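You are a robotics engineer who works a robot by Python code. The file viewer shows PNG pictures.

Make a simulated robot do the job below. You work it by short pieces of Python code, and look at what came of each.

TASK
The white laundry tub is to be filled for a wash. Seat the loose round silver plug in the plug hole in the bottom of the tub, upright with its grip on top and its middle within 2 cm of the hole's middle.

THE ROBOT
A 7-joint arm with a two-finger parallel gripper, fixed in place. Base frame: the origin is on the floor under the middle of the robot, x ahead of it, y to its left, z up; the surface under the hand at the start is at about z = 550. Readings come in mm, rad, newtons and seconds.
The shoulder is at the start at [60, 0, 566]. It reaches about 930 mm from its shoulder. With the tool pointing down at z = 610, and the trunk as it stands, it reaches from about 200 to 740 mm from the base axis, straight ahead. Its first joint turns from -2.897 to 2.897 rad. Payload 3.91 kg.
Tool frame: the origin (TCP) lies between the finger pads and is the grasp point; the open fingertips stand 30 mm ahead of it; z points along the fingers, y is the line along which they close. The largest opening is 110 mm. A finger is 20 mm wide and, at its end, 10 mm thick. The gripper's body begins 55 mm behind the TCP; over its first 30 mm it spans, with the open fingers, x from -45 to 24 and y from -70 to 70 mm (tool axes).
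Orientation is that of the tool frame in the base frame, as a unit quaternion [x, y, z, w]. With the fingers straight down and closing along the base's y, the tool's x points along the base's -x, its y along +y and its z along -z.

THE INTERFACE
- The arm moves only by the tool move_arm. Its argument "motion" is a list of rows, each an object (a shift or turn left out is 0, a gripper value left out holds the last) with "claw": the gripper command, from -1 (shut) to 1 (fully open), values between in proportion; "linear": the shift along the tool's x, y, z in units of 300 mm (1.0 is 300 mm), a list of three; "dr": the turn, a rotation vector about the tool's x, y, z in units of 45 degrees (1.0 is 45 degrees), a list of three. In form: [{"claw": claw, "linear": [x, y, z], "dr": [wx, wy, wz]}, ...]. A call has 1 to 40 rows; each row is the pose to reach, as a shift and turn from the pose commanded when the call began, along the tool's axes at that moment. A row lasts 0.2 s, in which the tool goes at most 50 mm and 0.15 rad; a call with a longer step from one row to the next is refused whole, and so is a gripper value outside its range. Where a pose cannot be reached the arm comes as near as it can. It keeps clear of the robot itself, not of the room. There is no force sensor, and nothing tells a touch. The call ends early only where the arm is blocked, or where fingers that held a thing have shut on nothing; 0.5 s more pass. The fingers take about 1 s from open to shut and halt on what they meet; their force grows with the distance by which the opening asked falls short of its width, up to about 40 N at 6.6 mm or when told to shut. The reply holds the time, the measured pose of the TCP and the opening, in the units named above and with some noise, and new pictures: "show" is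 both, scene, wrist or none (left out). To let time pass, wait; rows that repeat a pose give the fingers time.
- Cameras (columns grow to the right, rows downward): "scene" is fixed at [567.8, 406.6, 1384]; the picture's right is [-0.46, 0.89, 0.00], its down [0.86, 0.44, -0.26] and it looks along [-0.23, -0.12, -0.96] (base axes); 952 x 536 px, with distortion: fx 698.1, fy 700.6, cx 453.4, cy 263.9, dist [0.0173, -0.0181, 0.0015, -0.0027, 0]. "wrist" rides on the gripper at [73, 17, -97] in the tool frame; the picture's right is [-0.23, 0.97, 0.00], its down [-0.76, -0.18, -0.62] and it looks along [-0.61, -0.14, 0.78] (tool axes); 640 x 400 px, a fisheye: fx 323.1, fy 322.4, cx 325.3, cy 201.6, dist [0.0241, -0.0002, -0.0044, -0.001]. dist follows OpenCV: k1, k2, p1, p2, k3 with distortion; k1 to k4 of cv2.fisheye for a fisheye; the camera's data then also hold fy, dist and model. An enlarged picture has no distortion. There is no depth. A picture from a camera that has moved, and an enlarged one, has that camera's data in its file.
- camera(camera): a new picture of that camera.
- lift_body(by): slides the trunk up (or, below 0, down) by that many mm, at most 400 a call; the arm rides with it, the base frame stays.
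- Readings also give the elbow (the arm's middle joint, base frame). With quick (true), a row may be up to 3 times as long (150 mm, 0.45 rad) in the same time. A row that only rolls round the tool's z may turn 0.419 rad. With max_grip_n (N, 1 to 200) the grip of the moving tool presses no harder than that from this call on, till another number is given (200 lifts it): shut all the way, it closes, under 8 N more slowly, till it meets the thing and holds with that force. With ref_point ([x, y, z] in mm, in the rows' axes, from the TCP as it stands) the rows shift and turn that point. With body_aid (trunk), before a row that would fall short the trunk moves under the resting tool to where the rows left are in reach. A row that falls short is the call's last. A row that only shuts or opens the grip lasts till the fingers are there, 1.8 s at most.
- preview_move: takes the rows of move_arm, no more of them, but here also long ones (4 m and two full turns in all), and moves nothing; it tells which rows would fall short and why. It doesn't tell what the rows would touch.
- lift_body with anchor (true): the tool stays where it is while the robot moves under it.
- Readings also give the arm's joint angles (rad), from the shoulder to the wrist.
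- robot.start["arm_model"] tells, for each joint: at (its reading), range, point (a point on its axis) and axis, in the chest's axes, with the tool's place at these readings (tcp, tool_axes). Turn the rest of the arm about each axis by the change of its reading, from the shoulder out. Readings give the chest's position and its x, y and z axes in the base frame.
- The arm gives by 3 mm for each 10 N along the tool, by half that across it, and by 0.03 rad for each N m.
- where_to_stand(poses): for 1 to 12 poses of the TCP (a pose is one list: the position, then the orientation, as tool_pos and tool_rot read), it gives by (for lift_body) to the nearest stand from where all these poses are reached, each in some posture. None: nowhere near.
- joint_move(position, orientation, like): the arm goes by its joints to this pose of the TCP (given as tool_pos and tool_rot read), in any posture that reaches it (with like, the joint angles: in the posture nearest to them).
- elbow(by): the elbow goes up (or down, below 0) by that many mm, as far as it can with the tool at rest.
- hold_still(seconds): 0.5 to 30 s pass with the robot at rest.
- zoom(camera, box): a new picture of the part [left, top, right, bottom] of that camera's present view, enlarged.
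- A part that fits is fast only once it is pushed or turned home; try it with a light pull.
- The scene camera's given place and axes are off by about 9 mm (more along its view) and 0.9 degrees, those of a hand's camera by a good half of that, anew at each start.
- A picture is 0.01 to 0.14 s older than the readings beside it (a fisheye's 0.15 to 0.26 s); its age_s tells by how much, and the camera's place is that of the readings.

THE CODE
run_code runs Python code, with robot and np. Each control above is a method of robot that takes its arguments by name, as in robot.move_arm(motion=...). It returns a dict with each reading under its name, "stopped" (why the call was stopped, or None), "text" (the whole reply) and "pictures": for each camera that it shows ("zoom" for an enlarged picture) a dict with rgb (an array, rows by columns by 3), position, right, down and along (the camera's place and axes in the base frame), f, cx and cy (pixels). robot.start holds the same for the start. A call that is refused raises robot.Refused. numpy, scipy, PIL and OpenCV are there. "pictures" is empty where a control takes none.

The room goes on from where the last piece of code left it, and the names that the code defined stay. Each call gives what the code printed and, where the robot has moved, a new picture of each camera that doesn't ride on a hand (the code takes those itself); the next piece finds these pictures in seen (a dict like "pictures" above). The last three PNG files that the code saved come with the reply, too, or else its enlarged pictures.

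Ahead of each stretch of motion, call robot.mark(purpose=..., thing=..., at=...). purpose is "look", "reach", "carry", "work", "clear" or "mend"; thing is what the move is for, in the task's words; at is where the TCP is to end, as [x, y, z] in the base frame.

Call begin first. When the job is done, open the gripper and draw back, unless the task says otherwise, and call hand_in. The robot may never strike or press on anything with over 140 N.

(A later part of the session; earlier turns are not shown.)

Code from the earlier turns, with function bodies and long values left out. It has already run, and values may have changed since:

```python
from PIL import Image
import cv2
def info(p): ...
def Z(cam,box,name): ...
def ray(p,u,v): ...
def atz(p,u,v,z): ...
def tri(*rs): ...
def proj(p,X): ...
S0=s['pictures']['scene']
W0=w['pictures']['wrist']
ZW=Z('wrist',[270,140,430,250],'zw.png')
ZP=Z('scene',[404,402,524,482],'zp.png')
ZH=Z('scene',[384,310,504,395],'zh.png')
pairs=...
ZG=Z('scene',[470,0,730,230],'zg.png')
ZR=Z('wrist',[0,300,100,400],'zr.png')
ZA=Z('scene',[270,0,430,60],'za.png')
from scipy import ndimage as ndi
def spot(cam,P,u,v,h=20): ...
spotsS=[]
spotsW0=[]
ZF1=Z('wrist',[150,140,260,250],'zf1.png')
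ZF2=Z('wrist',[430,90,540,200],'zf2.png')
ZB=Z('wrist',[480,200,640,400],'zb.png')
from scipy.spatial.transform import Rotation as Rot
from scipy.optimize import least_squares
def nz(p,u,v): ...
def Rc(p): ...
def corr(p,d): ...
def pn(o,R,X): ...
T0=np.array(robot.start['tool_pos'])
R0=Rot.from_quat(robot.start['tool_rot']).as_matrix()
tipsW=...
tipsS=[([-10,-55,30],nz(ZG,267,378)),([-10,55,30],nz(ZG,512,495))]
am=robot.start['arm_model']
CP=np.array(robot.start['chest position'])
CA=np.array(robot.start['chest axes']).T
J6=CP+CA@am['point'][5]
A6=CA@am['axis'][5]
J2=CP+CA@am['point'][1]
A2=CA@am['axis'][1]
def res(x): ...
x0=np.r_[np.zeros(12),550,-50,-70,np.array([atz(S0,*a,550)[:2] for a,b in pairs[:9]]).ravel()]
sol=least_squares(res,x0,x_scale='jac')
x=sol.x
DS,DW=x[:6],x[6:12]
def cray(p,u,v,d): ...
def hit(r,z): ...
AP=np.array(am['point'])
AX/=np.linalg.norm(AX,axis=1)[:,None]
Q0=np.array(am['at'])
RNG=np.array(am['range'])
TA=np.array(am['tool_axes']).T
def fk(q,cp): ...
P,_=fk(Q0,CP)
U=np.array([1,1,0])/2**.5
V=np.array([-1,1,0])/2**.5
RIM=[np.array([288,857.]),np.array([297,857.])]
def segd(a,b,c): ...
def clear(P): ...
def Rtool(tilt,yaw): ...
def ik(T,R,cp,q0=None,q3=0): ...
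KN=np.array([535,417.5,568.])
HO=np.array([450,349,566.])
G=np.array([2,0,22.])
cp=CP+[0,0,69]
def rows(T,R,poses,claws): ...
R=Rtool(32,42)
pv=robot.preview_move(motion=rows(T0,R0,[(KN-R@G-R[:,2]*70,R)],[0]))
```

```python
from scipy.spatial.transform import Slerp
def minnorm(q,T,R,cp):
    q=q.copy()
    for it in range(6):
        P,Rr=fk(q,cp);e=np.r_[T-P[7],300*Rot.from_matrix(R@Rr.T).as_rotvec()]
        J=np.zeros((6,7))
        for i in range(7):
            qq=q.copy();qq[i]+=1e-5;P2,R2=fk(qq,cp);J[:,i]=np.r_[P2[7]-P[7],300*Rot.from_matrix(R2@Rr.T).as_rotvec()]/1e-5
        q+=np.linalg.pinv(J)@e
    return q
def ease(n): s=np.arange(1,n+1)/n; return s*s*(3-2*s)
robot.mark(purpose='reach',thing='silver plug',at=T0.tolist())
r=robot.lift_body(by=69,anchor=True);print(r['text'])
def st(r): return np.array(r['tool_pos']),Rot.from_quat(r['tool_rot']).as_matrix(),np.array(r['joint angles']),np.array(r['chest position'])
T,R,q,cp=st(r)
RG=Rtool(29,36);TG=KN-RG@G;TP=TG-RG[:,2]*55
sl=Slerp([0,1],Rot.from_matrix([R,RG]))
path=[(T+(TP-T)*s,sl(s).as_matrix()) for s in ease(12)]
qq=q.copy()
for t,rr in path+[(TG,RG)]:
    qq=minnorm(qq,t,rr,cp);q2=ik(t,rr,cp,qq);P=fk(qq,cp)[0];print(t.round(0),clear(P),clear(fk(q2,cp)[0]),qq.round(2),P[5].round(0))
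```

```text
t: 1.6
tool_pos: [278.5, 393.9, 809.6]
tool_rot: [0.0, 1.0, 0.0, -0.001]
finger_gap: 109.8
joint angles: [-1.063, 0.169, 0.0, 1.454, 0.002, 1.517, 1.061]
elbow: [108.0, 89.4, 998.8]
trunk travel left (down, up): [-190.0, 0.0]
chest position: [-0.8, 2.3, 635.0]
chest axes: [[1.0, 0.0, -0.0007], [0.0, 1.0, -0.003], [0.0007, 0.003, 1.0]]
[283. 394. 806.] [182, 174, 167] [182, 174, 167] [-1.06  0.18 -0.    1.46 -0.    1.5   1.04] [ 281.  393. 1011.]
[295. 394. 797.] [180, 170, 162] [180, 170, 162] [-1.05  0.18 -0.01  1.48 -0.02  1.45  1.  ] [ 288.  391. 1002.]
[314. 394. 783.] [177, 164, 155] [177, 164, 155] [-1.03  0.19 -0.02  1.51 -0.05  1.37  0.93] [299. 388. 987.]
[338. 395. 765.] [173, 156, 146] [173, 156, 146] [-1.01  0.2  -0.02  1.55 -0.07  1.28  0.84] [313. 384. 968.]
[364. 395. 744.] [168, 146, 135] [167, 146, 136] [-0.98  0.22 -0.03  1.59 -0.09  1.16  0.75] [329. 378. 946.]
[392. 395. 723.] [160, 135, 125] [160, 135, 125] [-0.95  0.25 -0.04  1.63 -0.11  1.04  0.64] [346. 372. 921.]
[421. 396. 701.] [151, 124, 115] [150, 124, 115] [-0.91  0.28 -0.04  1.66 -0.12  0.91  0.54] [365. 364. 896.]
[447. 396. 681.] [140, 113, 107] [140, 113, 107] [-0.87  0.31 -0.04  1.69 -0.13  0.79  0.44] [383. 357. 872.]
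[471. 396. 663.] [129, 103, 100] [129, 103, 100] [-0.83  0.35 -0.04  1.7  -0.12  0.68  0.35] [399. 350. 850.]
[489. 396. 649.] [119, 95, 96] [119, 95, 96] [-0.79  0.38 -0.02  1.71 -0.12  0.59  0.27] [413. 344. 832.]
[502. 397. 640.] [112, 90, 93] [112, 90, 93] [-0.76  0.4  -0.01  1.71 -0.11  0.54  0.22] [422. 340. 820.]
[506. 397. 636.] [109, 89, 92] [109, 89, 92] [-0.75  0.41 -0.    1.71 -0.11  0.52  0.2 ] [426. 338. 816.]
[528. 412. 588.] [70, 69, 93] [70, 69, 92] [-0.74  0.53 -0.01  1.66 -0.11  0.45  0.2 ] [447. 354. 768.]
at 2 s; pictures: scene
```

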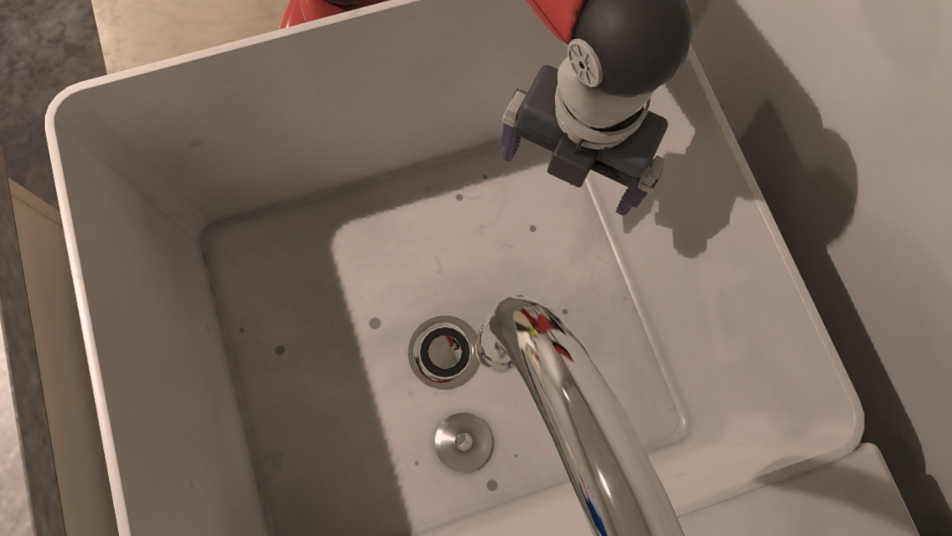

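```python
robot.mark(purpose='reach',thing='silver plug',at=TP.tolist())
cl=1+(-0.1-1)*ease(12)
r=robot.move_arm(motion=rows(T,R,path,cl));print(r['text'])
T1,R1,q1,cp1=st(r);print(clear(fk(q1,cp1)[0]),fk(q1,cp1)[0][[3,7]],TP,Rot.from_matrix(R1@RG.T).as_rotvec())
W1=robot.camera(camera='wrist')['pictures']['wrist'];Image.fromarray(W1['rgb']).resize((1280,800),Image.LANCZOS).save('w1.png');print(info(W1))
```

```text
t: 5.2
tool_pos: [505.5, 396.5, 639.2]
tool_rot: [-0.3, 0.921, 0.078, 0.237]
finger_gap: 50.9
joint angles: [-0.73, 0.396, 0.019, 1.714, -0.124, 0.527, 0.209]
elbow: [191.3, 118.0, 962.8]
joints allow a turn about the tool's z of: [3.665, -3.84]
trunk travel left (down, up): [-190.0, 0.0]
chest position: [0.5, 1.0, 634.0]
chest axes: [[1.0, 0.0, -0.0017], [0.0, 1.0, -0.003], [0.0017, 0.003, 1.0]]
[113, 90, 92] [[193.335 119.551 965.032]
 [505.216 394.511 641.433]] [506.214 396.586 636.315] [0.    0.002 0.002]
{'position': array([404.6, 345.1, 688.2]), 'right': array([-0.413,  0.904,  0.111]), 'down': array([0.4  , 0.07 , 0.914]), 'along': array([ 0.818,  0.421, -0.391]), 'f': 323.1, 'cx': 325.3, 'cy': 201.6, 'fy': 322.4, 'dist': array([ 0.024, -0.   , -0.004, -0.001]), 'model': 'fisheye', 'age_s': 0.189}
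at 5 s; pictures: scene, w1.png
```

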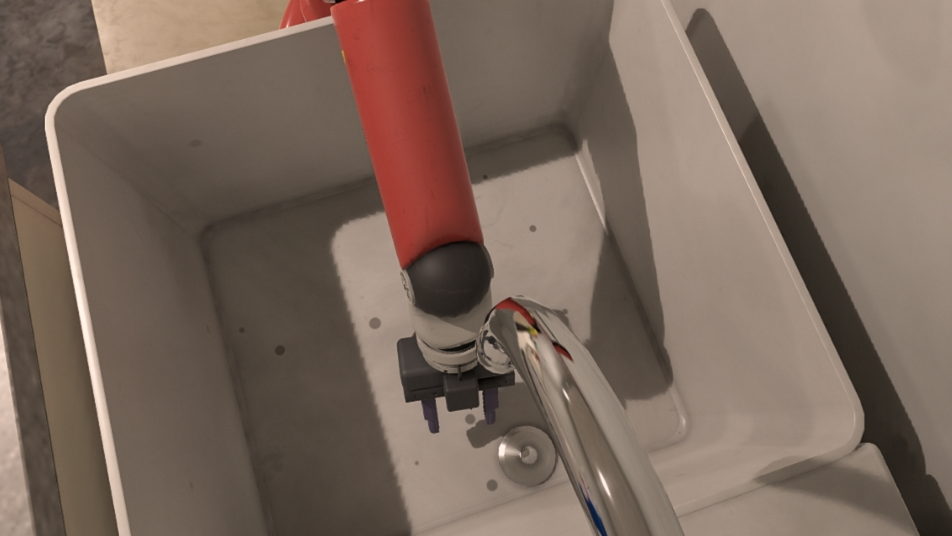

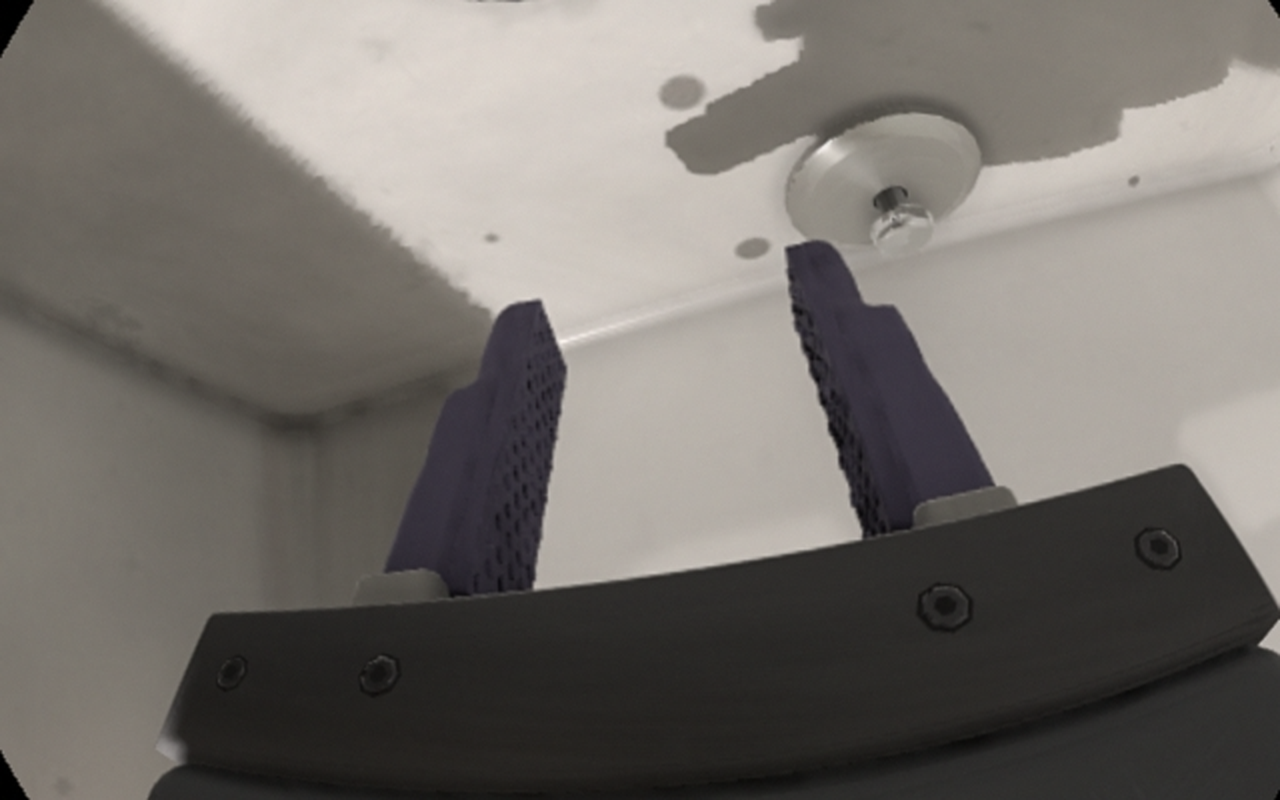

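```python
S1=robot.camera(camera='scene')['pictures']['scene']
ZP1=Z('scene',[410,380,580,500],'zp1.png')
ZW1=Z('wrist',[380,35,500,145],'zw1.png')
ZF3=Z('wrist',[230,90,440,230],'zf3.png')
print(tri(cray(S1,528,454,DS),cray(W1,452,116,DW)))
```

```text
zp1.png (537, 952, 3) {'position': array([ 567.8,  406.6, 1384. ]), 'right': array([-0.455,  0.89 ,  0.   ]), 'down': array([ 0.859,  0.439, -0.263]), 'along': array([-0.234, -0.12 , -0.965]), 'f': 3145.1, 'cx': 288.1, 'cy': -520.5, 'age_s': 0.041}
zw1.png (640, 640, 3) {'position': array([404.6, 345.1, 688.2]), 'right': array([-0.413,  0.904,  0.111]), 'down': array([0.4  , 0.07 , 0.914]), 'along': array([ 0.818,  0.421, -0.391]), 'f': 1316.7, 'cx': -227.2, 'cy': 851.9, 'age_s': 0.189}
zf3.png (640, 640, 3) {'position': array([404.6, 345.1, 688.2]), 'right': array([-0.413,  0.904,  0.111]), 'down': array([0.4  , 0.07 , 0.914]), 'along': array([ 0.818,  0.421, -0.391]), 'f': 914.1, 'cx': 288.2, 'cy': 449.1, 'age_s': 0.189}
(array([513.819, 489.535, 571.652]), [0.2, 0.2])
at 5 s; pictures: zp1.png, zw1.png, zf3.png
```

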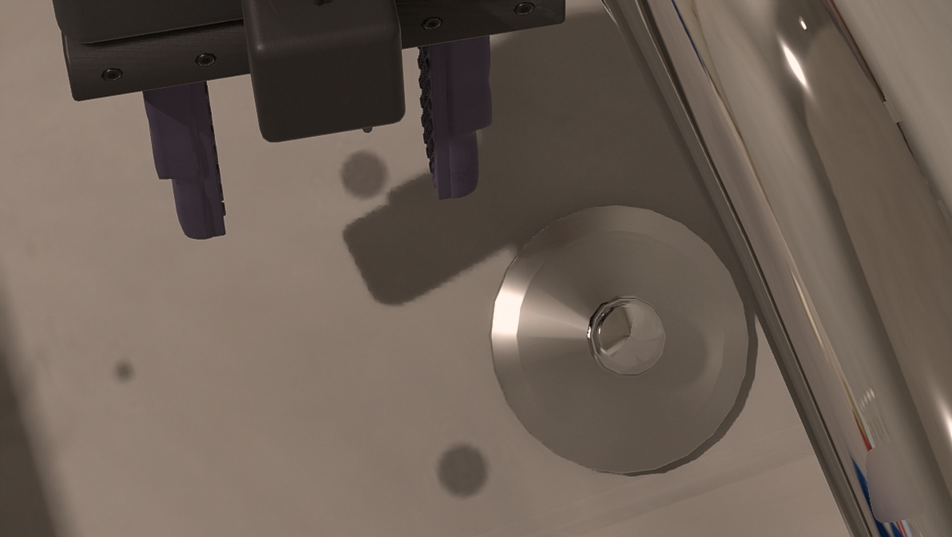

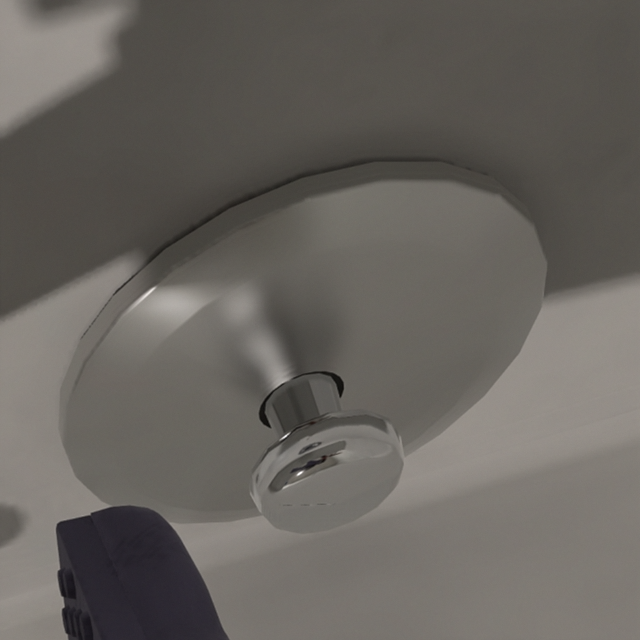

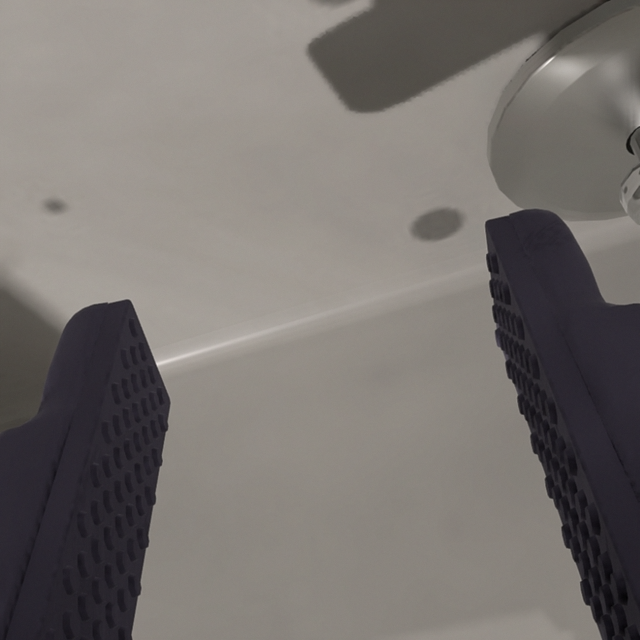

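```python
tipsW1=[([10,-25.4,30],nz(ZF3,130,299)),([-10,-25.4,30],nz(ZF3,170,400)),([10,25.4,30],nz(ZF3,485,221))]
tipsS1=[([-10,-25.4,30],nz(ZP1,225,235)),([-10,25.4,30],nz(ZP1,439,200))]
sp1={8:nz(ZF3,54.5,205.5),6:nz(ZF3,437.5,224.5)}
nS=nz(ZP1,364,174.5);nW,e=spot('wrist',W1,341,46,h=30);print(e)
o,d=ray(W1,341,45.7);c=Rc(W1).T@d;print(nW,c[:2]/c[2]);nW=c[:2]/c[2]
def res2(x):
    r=list(res(x[:33]));ds,dw,h=x[:6],x[6:12],x[12];P=x[15:33].reshape(-1,2);N=[*x[33:35],h];e=x[35:41]
    cs=corr(S0,ds);cw=corr(W1,dw)
    for t,n in tipsW1: r+=list((pn(*cw,T1+R1@t)-n)/0.008)
    Re=Rot.from_rotvec(e[3:]).as_matrix()
    cw=(T1+e[:3]+Re@(cw[0]-T1),Re@cw[1])
    for t,n in tipsS1: r+=list((pn(*cs,T1+e[:3]+Re@R1@t)-n)/0.0015)
    for i,n in sp1.items(): r+=list((pn(*cw,[*P[i],h])-n)/0.002)
    r+=list((pn(*cw,N)-nW)/0.002)+list((pn(*cs,N)-nS)/0.0006)+list(e[:3]/1.0)+list(e[3:]/0.002)
    return np.array(r)
sol2=least_squares(res2,np.r_[x,510,413,np.zeros(6)],x_scale='jac');x2=sol2.x;print(x2[:15],x2[33:],sol2.cost);print(sol2.fun[65:])
DS,DW=x2[:6],x2[6:12]
kt=tri(cray(ZP1,629,336,DS),cray(ZW1,331,486,DW));print('knob top',kt)
ax=(kt[0],np.array([0,0,1.]))
# overlay circles
def circ(p,d,C,rad,img,col):
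    o,Rr=corr(p,d)
    pts=np.array([pn(o,Rr,C+rad*np.array([np.cos(a),np.sin(a),0]))*p['f']+[p['cx'],p['cy']] for a in np.linspace(0,2*np.pi,60)])
    cv2.polylines(img,[np.round(pts).astype(np.int32)],True,col,1)
def fitc(obs,c0):
    def f(v): return [np.linalg.norm(hit(cray(p,*uv,d),v[2])[:2]-v[:2])-v[3] for p,d,uvs in obs for uv in uvs]
    s=least_squares(f,c0);return s.x,np.abs(s.fun).max()
dc=fitc([(ZP1,DS,[(491,335),(620,206),(750,335),(620,473),(530,245),(530,435),(712,435)]),(ZW1,DW,[(60,420),(130,277),(290,182),(420,163),(500,188),(547,270),(500,380),(440,435),(210,521),(85,485)])],[514,489,552,35]);print('disc',dc)
kc=fitc([(ZP1,DS,[(587,335),(627,296),(666,336),(627,376)]),(ZW1,DW,[(250,487),(275,442),(345,411),(390,420),(404,455),(375,507),(310,533),(265,518)])],[514,489,570,10]);print('knob',kc)
print('stem base',tri(cray(ZW1,301,404,DW),ax))
im=ZW1['rgb'].copy();circ(ZW1,DW,dc[0][:3],dc[0][3],im,(255,0,0));circ(ZW1,DW,kc[0][:3],kc[0][3],im,(0,255,0));Image.fromarray(im).save('ov.png')
KN=np.array([*kt[0][:2],570.]);cp=cp1
for tilt in (35,38,40,42,45):
    R=Rtool(tilt,47);q=ik(KN-R@G,R,cp,q1);print('tilt',tilt,'plug',clear(fk(q,cp)[0]),q.round(2))
    for yaw in (-40,-30,-20,105,115,125):
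        R=Rtool(tilt,yaw);q=ik(HO+[0,0,4]-R@G,R,cp,q1);print('    hole yaw',yaw,clear(fk(q,cp)[0]),q.round(2))
```

```text
(np.float64(0.8), np.float64(3.1), np.float64(2.0))
[ 0.055 -0.511] [ 0.052 -0.522]
[  1.401  -6.212 -18.755   0.01    0.013  -0.003  -4.469   0.224   9.82    0.     -0.007   0.004 548.947 -38.941 -59.18 ] [507.02  412.424   0.051   0.18   -0.106   0.      0.      0.   ] 14.44032927179041
[ 0.963 -0.565  1.194  0.309 -0.258 -0.205  1.452 -0.124 -0.306  0.164  0.164 -0.275  0.194 -0.167  0.091  0.266 -0.091 -0.361  0.051  0.18  -0.106  0.164
  0.155  0.064]
knob top (array([514.274, 490.585, 572.923]), [0.3, 0.3])
disc (array([514.346, 490.849, 551.731,  34.431]), np.float64(1.7761750616551737))
knob (array([514.145, 490.021, 571.42 ,  11.482]), np.float64(2.3104187357766115))
stem base (array([514.482, 490.442, 557.917]), [0.3, 0.3])
tilt 35 plug [53, 62, 101] [-0.83  0.58  0.    1.61 -0.01  0.34  0.01]
    hole yaw -40 [70, 64, 85] [-0.98  0.54 -0.    1.69 -0.69  1.1   2.06]
    hole yaw -30 [87, 67, 75] [-0.98  0.49 -0.    1.78 -0.76  0.99  1.97]
    hole yaw -20 [102, 67, 69] [-0.97  0.44 -0.    1.86 -0.82  0.86  1.87]
    hole yaw 105 [104, 64, 64] [-0.49  0.44  0.    1.85  0.81  0.88 -1.89]
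    hole yaw 115 [89, 64, 70] [-0.48  0.49  0.    1.77  0.75  1.   -1.98]
    hole yaw 125 [72, 61, 79] [-0.49  0.54  0.    1.68  0.69  1.12 -2.07]
tilt 38 plug [57, 62, 96] [-0.83  0.57  0.    1.66 -0.01  0.26  0.02]
    hole yaw -40 [67, 62, 85] [-1.    0.55 -0.    1.69 -0.74  1.13  2.1 ]
    hole yaw -30 [84, 64, 74] [-1.    0.49 -0.    1.78 -0.82  1.01  2.03]
    hole yaw -20 [101, 64, 66] [-0.99  0.44 -0.    1.87 -0.89  0.88  1.95]
    hole yaw 105 [103, 61, 61] [-0.47  0.45  0.    1.86  0.88  0.9  -1.96]
    hole yaw 115 [86, 61, 68] [-0.46  0.5   0.    1.77  0.81  1.02 -2.03]
    hole yaw 125 [69, 58, 78] [-0.47  0.55  0.    1.68  0.73  1.14 -2.11]
tilt 40 plug [60, 62, 93] [-0.83  0.56  0.    1.69 -0.02  0.2   0.02]
    hole yaw -40 [64, 60, 84] [-1.01  0.56 -0.    1.69 -0.77  1.15  2.13]
    hole yaw -30 [82, 62, 73] [-1.01  0.5  -0.    1.79 -0.85  1.02  2.06]
    hole yaw -20 [99, 62, 64] [-1.    0.45 -0.    1.88 -0.94  0.89  2.  ]
    hole yaw 105 [102, 59, 59] [-0.46  0.45  0.    1.87  0.93  0.91 -2.01]
    hole yaw 115 [85, 59, 66] [-0.45  0.51  0.    1.78  0.84  1.04 -2.07]
    hole yaw 125 [67, 56, 77] [-0.46  0.56  0.    1.68  0.76  1.16 -2.14]
tilt 42 plug [62, 61, 90] [-0.83  0.55  0.    1.71 -0.03  0.14  0.03]
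    hole yaw -40 [62, 58, 84] [-1.02  0.57 -0.    1.69 -0.81  1.16  2.16]
    hole yaw -30 [80, 60, 71] [-1.02  0.51 -0.    1.79 -0.89  1.04  2.1 ]
    hole yaw -20 [98, 60, 62] [-1.02  0.45 -0.    1.89 -0.98  0.91  2.04]
    hole yaw 105 [100, 56, 56] [-0.44  0.46  0.    1.88  0.97  0.92 -2.05]
    hole yaw 115 [83, 57, 65] [-0.44  0.52  0.    1.78  0.88  1.05 -2.11]
    hole yaw 125 [64, 54, 76] [-0.44  0.57  0.    1.68  0.8   1.18 -2.16]
tilt 45 plug [64, 60, 86] [-0.83  0.55 -0.    1.75 -0.07  0.05  0.08]
    hole yaw -40 [57, 55, 85] [-1.04  0.58 -0.    1.69 -0.85  1.19  2.2 ]
    hole yaw -30 [77, 58, 70] [-1.04  0.52 -0.    1.8  -0.94  1.06  2.15]
    hole yaw -20 [95, 57, 60] [-1.03  0.46 -0.    1.9  -1.05  0.93  2.11]
    hole yaw 105 [98, 53, 53] [-0.43  0.47  0.    1.89  1.03  0.95 -2.12]
    hole yaw 115 [80, 53, 62] [-0.42  0.53  0.    1.79  0.93  1.08 -2.16]
    hole yaw 125 [60, 51, 76] [-0.43  0.59  0.    1.68  0.84  1.21 -2.2 ]
at 5 s; pictures: ov.png
```

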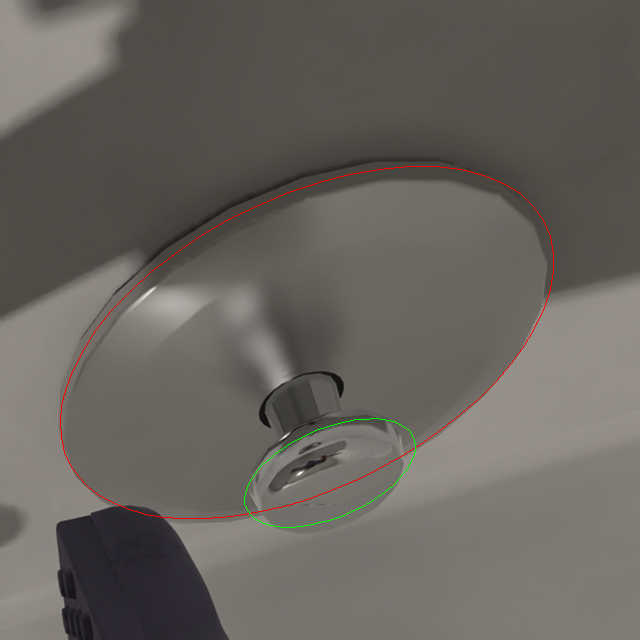

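```python
ZE=Z('scene',[260,0,460,80],'ze.png')
P1=fk(q1,cp1)[0]
im=ZE['rgb'].copy()
def px(p,d,X): return pn(*corr(p,d),X)*p['f']+[p['cx'],p['cy']]
pts=np.array([px(ZE,DS,X) for X in P1]);print(pts.round(0),P1.round(0))
cv2.polylines(im,[pts.round().astype(np.int32)],False,(0,255,0),1)
for p_ in pts: cv2.circle(im,tuple(int(v) for v in p_),4,(0,255,255),1)
Image.fromarray(im).save('ze.png')
for zz in (854,856,858):
    print(zz,[round(hit(cray(ZA,*a,DS),zz)@U,1) for a in [(0,281),(950,30),(0,328),(950,76)]],[round(hit(cray(ZR,*a,DW),zz)@U,1) for a in [(0,94),(0,112),(190,205)]])
```

```text
ze.png (537, 952, 3) {'position': array([ 567.8,  406.6, 1384. ]), 'right': array([-0.455,  0.89 ,  0.   ]), 'down': array([ 0.859,  0.439, -0.263]), 'along': array([-0.234, -0.12 , -0.965]), 'f': 3331.3, 'cx': 919.0, 'cy': 1331.7, 'age_s': 0.041}
[[ 467.  223.]
 [ 395. -140.]
 [ 374. -293.]
 [ 355. -654.]
 [ 539.   16.]
 [ 877. 1365.]
 [ 905. 1613.]
 [ 947. 1998.]] [[ 60.  -1. 467.]
 [ 60.  -1. 634.]
 [ 92.  28. 738.]
 [193. 120. 965.]
 [277. 197. 941.]
 [424. 335. 820.]
 [452. 355. 759.]
 [505. 395. 641.]]
854 [np.float64(287.2), np.float64(287.8), np.float64(295.1), np.float64(295.7)] [np.float64(285.6), np.float64(274.9), np.float64(274.2)]
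856 [np.float64(288.7), np.float64(289.3), np.float64(296.5), np.float64(297.1)] [np.float64(292.1), np.float64(281.9), np.float64(281.2)]
858 [np.float64(290.1), np.float64(290.7), np.float64(298.0), np.float64(298.6)] [np.float64(298.7), np.float64(288.9), np.float64(288.3)]
at 5 s; pictures: ze.png
```

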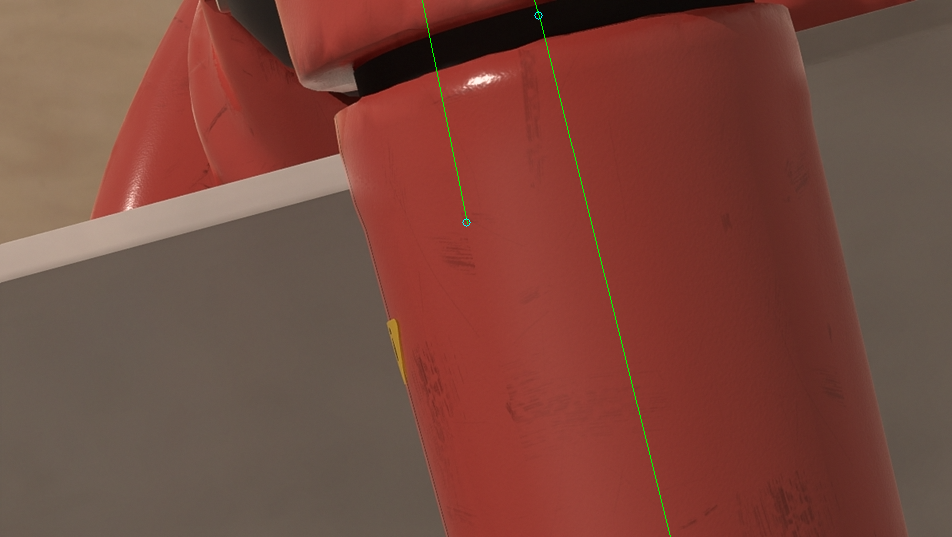

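```python
KN=np.array([514.3,490.6,569.5]);G=np.array([3,0,24.])
RG=Rtool(40,40);TG=KN-RG@G
def bez(ps,s):
    ps=[np.array(p,float) for p in ps]
    while len(ps)>1: ps=[a+(b-a)*s for a,b in zip(ps[:-1],ps[1:])]
    return ps[0]
sl=Slerp([0,1],Rot.from_matrix([R1,RG]))
ss=1-(1-ease(13))**1.3
path=[(bez([T1,TG-RG[:,2]*55,TG-RG[:,2]*35,TG],s),sl(min(1,s/0.75)).as_matrix()) for s in ss]
qq=q1.copy();worst=999
for t,rr in path:
    qq=minnorm(qq,t,rr,cp1);P=fk(qq,cp1)[0];print(t.round(0),clear(P),qq.round(2));worst=min(worst,*clear(P))
m=rows(T1,R1,path,[-0.1]*len(path));pv=robot.preview_move(motion=m)['text'];print(pv,worst)
if worst>=59 and pv.startswith('every'):
    robot.mark(purpose='reach',thing='silver plug',at=TG.tolist())
    r=robot.move_arm(motion=m);print(r['text'])
    T2,R2,q2,cp2=st(r);print(clear(fk(q2,cp2)[0]),TG,Rot.from_matrix(R2@RG.T).as_rotvec())
    W2=robot.camera(camera='wrist')['pictures']['wrist'];Image.fromarray(W2['rgb']).resize((1280,800),Image.LANCZOS).save('w2.png')
    ZW2=Z('wrist',[230,50,440,220],'zw2.png');ZP2=Z('scene',[460,390,590,500],'zp2.png')
```

```text
[504. 401. 639.] [109, 89, 92] [-0.74  0.41  0.02  1.71 -0.13  0.53  0.22]
[499. 411. 637.] [107, 88, 91] [-0.77  0.41  0.01  1.71 -0.15  0.51  0.25]
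[494. 424. 635.] [104, 86, 90] [-0.81  0.42 -0.01  1.71 -0.17  0.48  0.28]
[490. 438. 631.] [100, 83, 89] [-0.84  0.44 -0.02  1.71 -0.19  0.44  0.32]
[488. 450. 626.] [96, 80, 87] [-0.88  0.45 -0.04  1.71 -0.21  0.39  0.35]
[488. 460. 620.] [91, 76, 85] [-0.9   0.47 -0.06  1.71 -0.23  0.34  0.38]
[490. 467. 614.] [85, 72, 84] [-0.92  0.49 -0.08  1.72 -0.25  0.28  0.39]
[494. 472. 607.] [79, 69, 84] [-0.94  0.5  -0.1   1.72 -0.26  0.23  0.4 ]
[497. 476. 601.] [72, 66, 87] [-0.94  0.53 -0.1   1.71 -0.26  0.23  0.4 ]
[501. 479. 596.] [67, 64, 89] [-0.93  0.54 -0.1   1.69 -0.26  0.22  0.4 ]
[503. 481. 592.] [63, 62, 91] [-0.93  0.55 -0.1   1.69 -0.26  0.22  0.4 ]
[504. 482. 590.] [61, 62, 92] [-0.93  0.56 -0.1   1.68 -0.26  0.22  0.4 ]
[504. 482. 590.] [60, 61, 92] [-0.93  0.56 -0.1   1.68 -0.26  0.22  0.4 ]
every row is in reach 60
t: 8.0
tool_pos: [504.9, 480.2, 590.4]
tool_rot: [-0.32, 0.883, 0.115, 0.324]
finger_gap: 50.9
joint angles: [-0.934, 0.55, -0.106, 1.696, -0.264, 0.209, 0.407]
elbow: [200.0, 179.0, 934.3]
joints allow a turn about the tool's z of: [3.84, -4.189]
trunk travel left (down, up): [-190.0, 0.0]
chest position: [0.5, 1.4, 634.0]
chest axes: [[1.0, 0.0, -0.0017], [0.0, 1.0, -0.0036], [0.0017, 0.0036, 1.0]]
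[64, 63, 90] [504.243 482.161 589.813] [-0.001 -0.006 -0.004]
zw2.png (640, 640, 3) {'position': array([401.3, 418.6, 617.8]), 'right': array([-0.49 ,  0.859,  0.146]), 'down': array([ 0.253, -0.019,  0.967]), 'along': array([ 0.834,  0.511, -0.208]), 'f': 882.6, 'cx': 288.1, 'cy': 526.6, 'age_s': 0.207}
zp2.png (537, 952, 3) {'position': array([ 567.8,  406.6, 1384. ]), 'right': array([-0.455,  0.89 ,  0.   ]), 'down': array([ 0.859,  0.439, -0.263]), 'along': array([-0.234, -0.12 , -0.965]), 'f': 3433.4, 'cx': 123.6, 'cy': -617.5, 'age_s': 0.025}
at 8 s; pictures: scene, w2.png, zw2.png, zp2.png
```

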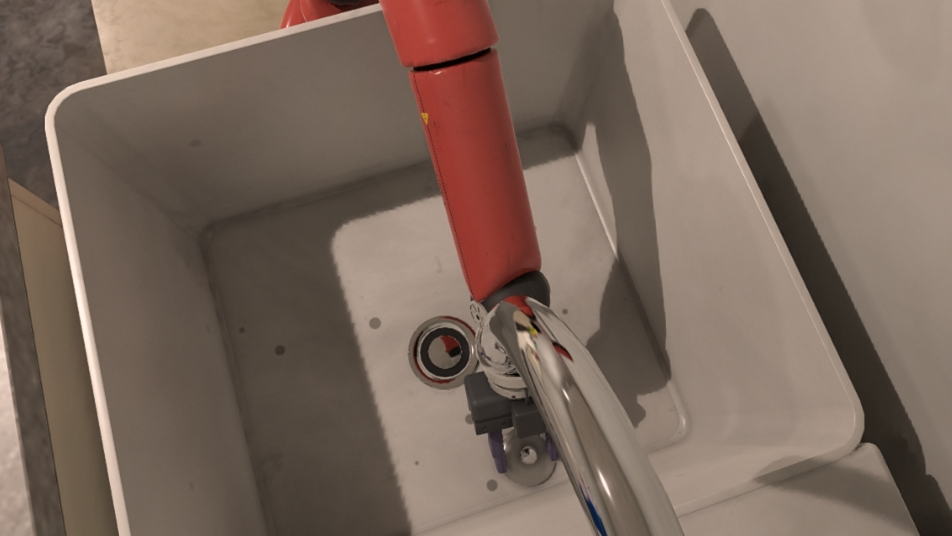

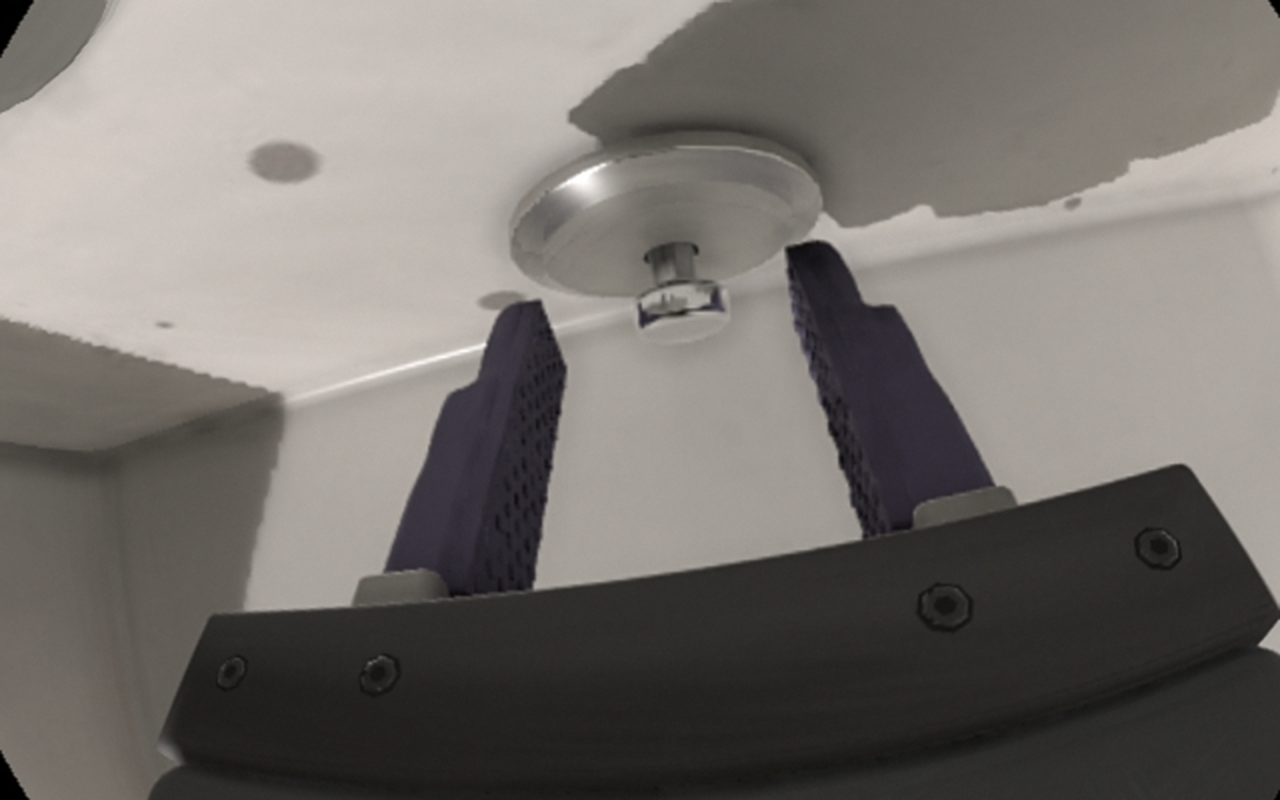

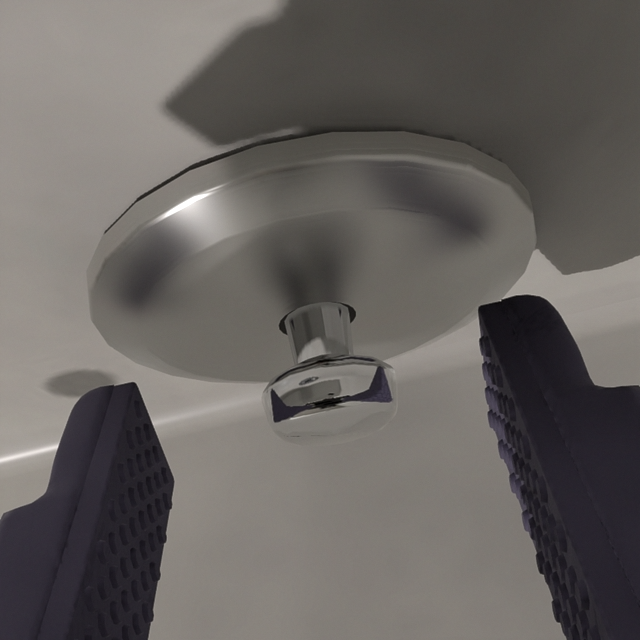

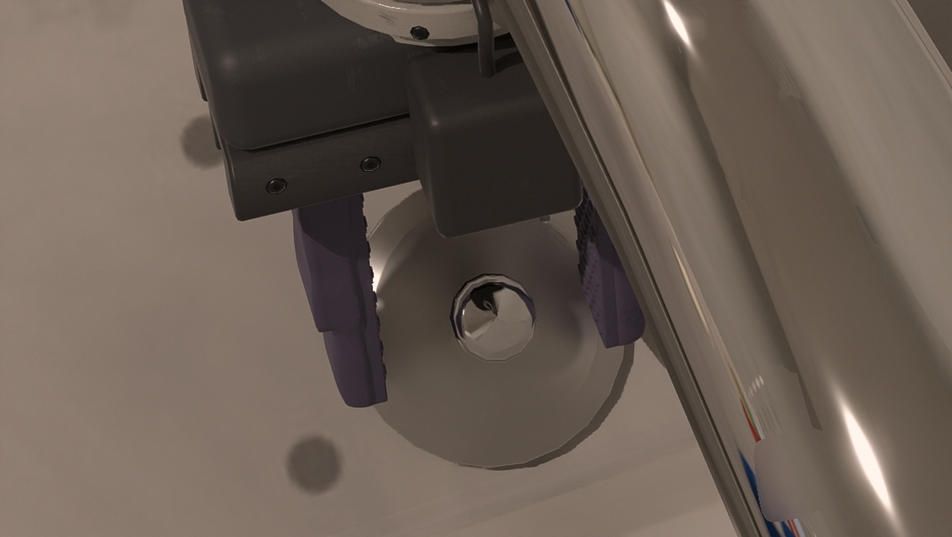

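```python
k=tri(cray(ZP2,493,317,DS),cray(ZW2,330,400,DW));print(k,R2.T@(k[0]-T2))
hc=tri(cray(ZH,482,269,DS),cray(ZW,222,263,DW));print('hole',hc)
hf=fitc([(ZH,DS,[(248,280),(480,35),(480,504),(300,122),(640,100),(320,440),(660,420)]),(ZW,DW,[(90,265),(215,153),(355,265),(230,372),(125,190),(310,183),(130,338),(315,340)])],[450,349,549,43]);print('flange',hf)
hb=fitc([(ZH,DS,[(323,267),(482,108),(641,267),(482,426)]),(ZW,DW,[(133,265),(220,193),(311,265),(225,339)])],[450,349,549,30]);print('black ring',hb)
hi=fitc([(ZH,DS,[(376,264),(482,159),(588,264),(482,370)]),(ZW,DW,[(162,272),(222,223),(282,270),(222,321)])],[450,349,549,20]);print('inner',hi)
G2=R2.T@(k[0]-T2)
def carry(yawd,n=14,dz=8,lift=28):
    K0=k[0];K1=np.array([*hb[0][:2],K0[2]+dz]);out=[]
    for s in ease(n):
        Kp=bez([K0,K0+[0,0,lift*1.5],K1+[0,0,lift],K1],s)
        a=np.clip((s-0.03)/0.87,0,1)
        Rr=Rot.from_euler('z',yawd*a,degrees=True).as_matrix()@R2
        out.append((Kp-Rr@G2,Rr))
    return out
for yd in (-60,-70,-80,80):
    qq=q2.copy();print(yd)
    for i,(t,rr) in enumerate(carry(yd,n=28,dz=0)):
        qq=minnorm(qq,t,rr,cp2);P=fk(qq,cp2)[0]
        if i%3==0: print('  ',t.round(0),clear(P),qq.round(2))
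```

```text
(array([513.718, 490.949, 570.645]), [0.7, 0.7]) [ 2.32   2.71  23.892]
hole (array([449.974, 349.203, 545.553]), [0.0, 0.0])
flange (array([450.174, 349.249, 549.375,  45.261]), np.float64(0.827808493249762))
black ring (array([449.898, 349.183, 549.398,  30.65 ]), np.float64(0.2776826534929988))
inner (array([449.934, 349.197, 551.865,  20.448]), np.float64(0.0793441790641296))
-60
   [505. 480. 591.] [62, 62, 91] [-0.94  0.56 -0.11  1.69 -0.26  0.21  0.41]
   [504. 479. 597.] [65, 63, 90] [-0.98  0.55 -0.15  1.68 -0.26  0.23  0.45]
   [499. 472. 606.] [73, 64, 84] [-1.13  0.54 -0.32  1.69 -0.27  0.28  0.6 ]
   [489. 454. 614.] [85, 63, 75] [-1.31  0.54 -0.52  1.73 -0.29  0.34  0.8 ]
   [474. 426. 617.] [99, 59, 63] [-1.48  0.54 -0.7   1.79 -0.32  0.41  1.01]
   [458. 395. 614.] [109, 52, 53] [-1.62  0.56 -0.85  1.84 -0.32  0.49  1.2 ]
   [446. 370. 608.] [111, 44, 43] [-1.7   0.59 -0.93  1.88 -0.3   0.57  1.35]
   [439. 357. 600.] [103, 36, 38] [-1.72  0.63 -0.96  1.87 -0.26  0.66  1.45]
   [436. 352. 593.] [101, 32, 35] [-1.73  0.64 -0.97  1.88 -0.25  0.65  1.47]
   [436. 351. 590.] [100, 31, 34] [-1.73  0.65 -0.97  1.89 -0.25  0.64  1.47]
-70
   [505. 480. 591.] [62, 62, 91] [-0.94  0.56 -0.11  1.69 -0.26  0.21  0.41]
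   [504. 479. 597.] [65, 63, 90] [-0.99  0.55 -0.16  1.68 -0.26  0.23  0.45]
   [499. 473. 606.] [72, 63, 84] [-1.16  0.55 -0.35  1.69 -0.27  0.29  0.64]
   [489. 455. 614.] [82, 60, 74] [-1.35  0.56 -0.56  1.71 -0.29  0.37  0.86]
   [474. 427. 617.] [93, 55, 62] [-1.52  0.57 -0.74  1.75 -0.3   0.47  1.09]
   [458. 397. 614.] [99, 48, 52] [-1.63  0.6  -0.87  1.79 -0.29  0.58  1.28]
   [446. 372. 608.] [95, 39, 44] [-1.69  0.64 -0.93  1.8  -0.25  0.7   1.43]
   [439. 359. 600.] [83, 30, 44] [-1.7   0.69 -0.96  1.78 -0.2   0.8   1.53]
   [437. 354. 593.] [80, 27, 43] [-1.7   0.7  -0.96  1.79 -0.19  0.8   1.55]
   [437. 354. 590.] [79, 26, 42] [-1.7   0.7  -0.96  1.79 -0.19  0.79  1.55]
-80
   [505. 480. 591.] [62, 62, 91] [-0.94  0.56 -0.11  1.69 -0.26  0.21  0.41]
   [504. 479. 597.] [65, 63, 90] [-0.99  0.55 -0.17  1.68 -0.26  0.24  0.46]
   [499. 473. 606.] [71, 62, 84] [-1.19  0.56 -0.38  1.68 -0.27  0.3   0.67]
   [488. 456. 614.] [79, 57, 74] [-1.38  0.58 -0.6   1.69 -0.28  0.4   0.91]
   [473. 428. 617.] [85, 51, 63] [-1.54  0.61 -0.77  1.72 -0.28  0.53  1.15]
   [458. 398. 614.] [86, 42, 54] [-1.64  0.65 -0.88  1.73 -0.25  0.68  1.35]
   [446. 374. 608.] [77, 33, 51] [-1.67  0.7  -0.94  1.72 -0.2   0.82  1.5 ]
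   [440. 361. 600.] [60, 22, 58] [-1.66  0.75 -0.96  1.68 -0.14  0.95  1.61]
   [438. 356. 593.] [57, 19, 58] [-1.66  0.76 -0.96  1.69 -0.13  0.95  1.64]
   [438. 356. 590.] [56, 18, 59] [-1.66  0.76 -0.96  1.7  -0.13  0.94  1.64]
80
   [505. 480. 591.] [62, 62, 91] [-0.94  0.56 -0.11  1.69 -0.26  0.21  0.41]
   [505. 479. 597.] [66, 65, 90] [-0.88  0.54 -0.04  1.69 -0.26  0.22  0.35]
   [503. 469. 606.] [74, 67, 87] [-0.61  0.52  0.25  1.71 -0.24  0.23  0.1 ]
   [497. 448. 614.] [83, 62, 75] [-0.24  0.55  0.64  1.75 -0.21  0.27 -0.23]
   [487. 417. 617.] [88, 44, 53] [ 0.07  0.64  0.97  1.79 -0.2   0.38 -0.56]
   [475. 384. 614.] [88, 18, 28] [ 0.26  0.77  1.17  1.79 -0.23  0.55 -0.84]
   [466. 358. 608.] [86, 6, 22] [ 0.34  0.88  1.27  1.77 -0.27  0.73 -1.05]
   [461. 344. 600.] [82, 27, 41] [ 0.35  0.97  1.3   1.71 -0.3   0.9  -1.21]
   [459. 339. 593.] [84, 33, 45] [ 0.36  0.98  1.3   1.72 -0.31  0.91 -1.24]
   [459. 339. 590.] [84, 34, 47] [ 0.36  0.99  1.3   1.72 -0.31  0.9  -1.24]
at 8 s; pictures: none, as the robot has not moved
```

```python
K0=k[0].copy();G2=np.array([2.3,0,23.9]);K0=T2+R2@G2
KH=np.array([449.95,349.2,K0[2]+0.5])
for yd in (-60,-65,-70,-75):
    Rr=Rot.from_euler('z',yd,degrees=True).as_matrix()@R2
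    for q3 in (-0.15,0,0.15,0.3,0.45):
        q=ik(KH-Rr@G2,Rr,cp2,np.array([-1,0.5,0,1.8,-0.85,1,2.0]),q3);print(yd,q3,clear(fk(q,cp2)[0]),q.round(2))
```

```text
-60 -0.15 [102, 62, 62] [-1.13  0.45 -0.15  1.88 -0.87  0.86  1.95]
-60 0 [100, 63, 65] [-1.01  0.45 -0.    1.88 -0.93  0.91  1.99]
-60 0.15 [97, 64, 66] [-0.89  0.45  0.15  1.88 -0.99  0.95  2.03]
-60 0.3 [93, 64, 68] [-0.77  0.46  0.3   1.88 -1.05  1.    2.07]
-60 0.45 [88, 64, 69] [-0.65  0.48  0.45  1.88 -1.11  1.05  2.1 ]
-65 -0.15 [94, 62, 66] [-1.13  0.48 -0.15  1.83 -0.82  0.93  1.98]
-65 0 [91, 63, 68] [-1.01  0.47 -0.    1.83 -0.89  0.97  2.03]
-65 0.15 [88, 64, 70] [-0.89  0.48  0.15  1.83 -0.95  1.02  2.07]
-65 0.3 [84, 64, 72] [-0.78  0.49  0.3   1.83 -1.01  1.07  2.11]
-65 0.45 [78, 63, 74] [-0.66  0.51  0.45  1.83 -1.08  1.12  2.14]
-70 -0.15 [85, 61, 70] [-1.13  0.5  -0.15  1.78 -0.78  0.99  2.01]
-70 0 [83, 63, 73] [-1.01  0.5  -0.    1.78 -0.85  1.03  2.06]
-70 0.15 [79, 64, 75] [-0.9   0.5   0.15  1.78 -0.91  1.08  2.1 ]
-70 0.3 [75, 64, 78] [-0.78  0.52  0.3   1.78 -0.98  1.13  2.14]
-70 0.45 [69, 63, 80] [-0.67  0.54  0.45  1.78 -1.04  1.19  2.18]
-75 -0.15 [76, 60, 76] [-1.13  0.53 -0.15  1.73 -0.74  1.05  2.04]
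-75 0 [74, 62, 79] [-1.01  0.53 -0.    1.73 -0.81  1.1   2.09]
-75 0.15 [70, 63, 81] [-0.9   0.53  0.15  1.73 -0.88  1.14  2.14]
-75 0.3 [65, 63, 84] [-0.79  0.55  0.3   1.73 -0.94  1.19  2.18]
-75 0.45 [59, 61, 86] [-0.68  0.57  0.45  1.73 -1.01  1.25  2.22]
at 8 s; pictures: none, as the robot has not moved
```

```python
RH=Rot.from_euler('z',-66,degrees=True).as_matrix()@R2
TL=T2+np.array([0,0,35])-U*8
def simjoint(qa,qb,cp,Rg):
    up=Rg.T@np.array([0,0,1.])
    for s in np.linspace(0,1,9):
        q=qa+(qb-qa)*s;P,Rr=fk(q,cp);Kp=P[7]+Rr@G2;tl=np.arccos(np.clip((Rr@up)[2],-1,1))
        print(round(s,2),Kp.round(0),'u',round(Kp@U),'tilt',round(np.degrees(tl),1),'low',round(Kp[2]-21*np.cos(tl)-35*np.sin(tl)),clear(P))
qL=minnorm(q2,TL,R2,cp2)
qH=ik(KH+[0,0,28]-RH@G2,RH,cp2,np.array([-1,0.5,0,1.8,-0.85,1,2.0]),0.1)
simjoint(qL,qH,cp2,R2)
robot.mark(purpose='reach',thing='silver plug',at=(T2+R2@[0,1.5,0.5]).tolist())
r=robot.move_arm(motion=[dict(claw=-0.3,linear=[0,1.5/300,0.5/300]),dict(claw=-1,linear=[0,1.5/300,0.5/300])],max_grip_n=22);print(r['text'])
T3,R3,q3_,cp3=st(r)
if 14<r['finger_gap']<25:
    TL=T3+np.array([0,0,35])-U*8
    robot.mark(purpose='carry',thing='silver plug',at=TL.tolist())
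    r=robot.move_arm(motion=rows(T3,R3,[(T3+(TL-T3)*s,R3) for s in ease(4)],[-1]*4));print(r['text'])
    T4,R4,q4,cp4=st(r)
ZW4=Z('wrist',[230,50,440,220],'zw4.png');ZP4=Z('scene',[460,390,590,500],'zp4.png')
```

```text
0.0 [510. 483. 606.] u 702 tilt 0.0 low 585 [83, 74, 88]
0.12 [495. 469. 593.] u 682 tilt 5.2 low 569 [85, 74, 87]
0.25 [482. 454. 583.] u 661 tilt 9.1 low 557 [87, 74, 85]
0.38 [471. 436. 577.] u 641 tilt 11.6 low 549 [89, 74, 83]
0.5 [463. 418. 574.] u 623 tilt 12.5 low 546 [92, 74, 82]
0.62 [457. 400. 575.] u 606 tilt 11.8 low 548 [94, 74, 80]
0.75 [453. 382. 580.] u 590 tilt 9.4 low 553 [96, 74, 79]
0.88 [451. 365. 588.] u 577 tilt 5.4 low 564 [99, 73, 77]
1.0 [450. 349. 599.] u 565 tilt 0.0 low 578 [101, 73, 76]
t: 9.8
tool_pos: [504.0, 481.6, 589.2]
tool_rot: [-0.321, 0.883, 0.114, 0.322]
finger_gap: 19.6
joint angles: [-0.941, 0.553, -0.112, 1.691, -0.264, 0.215, 0.41]
elbow: [196.7, 183.5, 932.3]
joints allow a turn about the tool's z of: [3.84, -4.189]
trunk travel left (down, up): [-190.0, 0.0]
chest position: [0.5, 1.4, 634.0]
chest axes: [[1.0, 0.0, -0.0017], [0.0, 1.0, -0.0036], [0.0017, 0.0036, 1.0]]
t: 11.0
tool_pos: [500.2, 475.1, 624.0]
tool_rot: [-0.321, 0.883, 0.114, 0.322]
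finger_gap: 19.6
joint angles: [-0.918, 0.485, -0.082, 1.688, -0.255, 0.286, 0.384]
elbow: [189.3, 163.9, 949.3]
joints allow a turn about the tool's z of: [3.665, -4.014]
trunk travel left (down, up): [-190.0, 0.0]
chest position: [0.4, 1.3, 634.0]
chest axes: [[1.0, 0.0, -0.0016], [0.0, 1.0, -0.0034], [0.0016, 0.0034, 1.0]]
zw4.png (640, 640, 3) {'position': array([397. , 412. , 652.4]), 'right': array([-0.489,  0.861,  0.141]), 'down': array([ 0.253, -0.015,  0.967]), 'along': array([ 0.835,  0.509, -0.21 ]), 'f': 882.6, 'cx': 288.1, 'cy': 526.6, 'age_s': 0.192}
zp4.png (537, 952, 3) {'position': array([ 567.8,  406.6, 1384. ]), 'right': array([-0.455,  0.89 ,  0.   ]), 'down': array([ 0.859,  0.439, -0.263]), 'along': array([-0.234, -0.12 , -0.965]), 'f': 3433.4, 'cx': 123.6, 'cy': -617.5, 'age_s': 0.043}
at 11 s; pictures: scene, zw4.png, zp4.png
```

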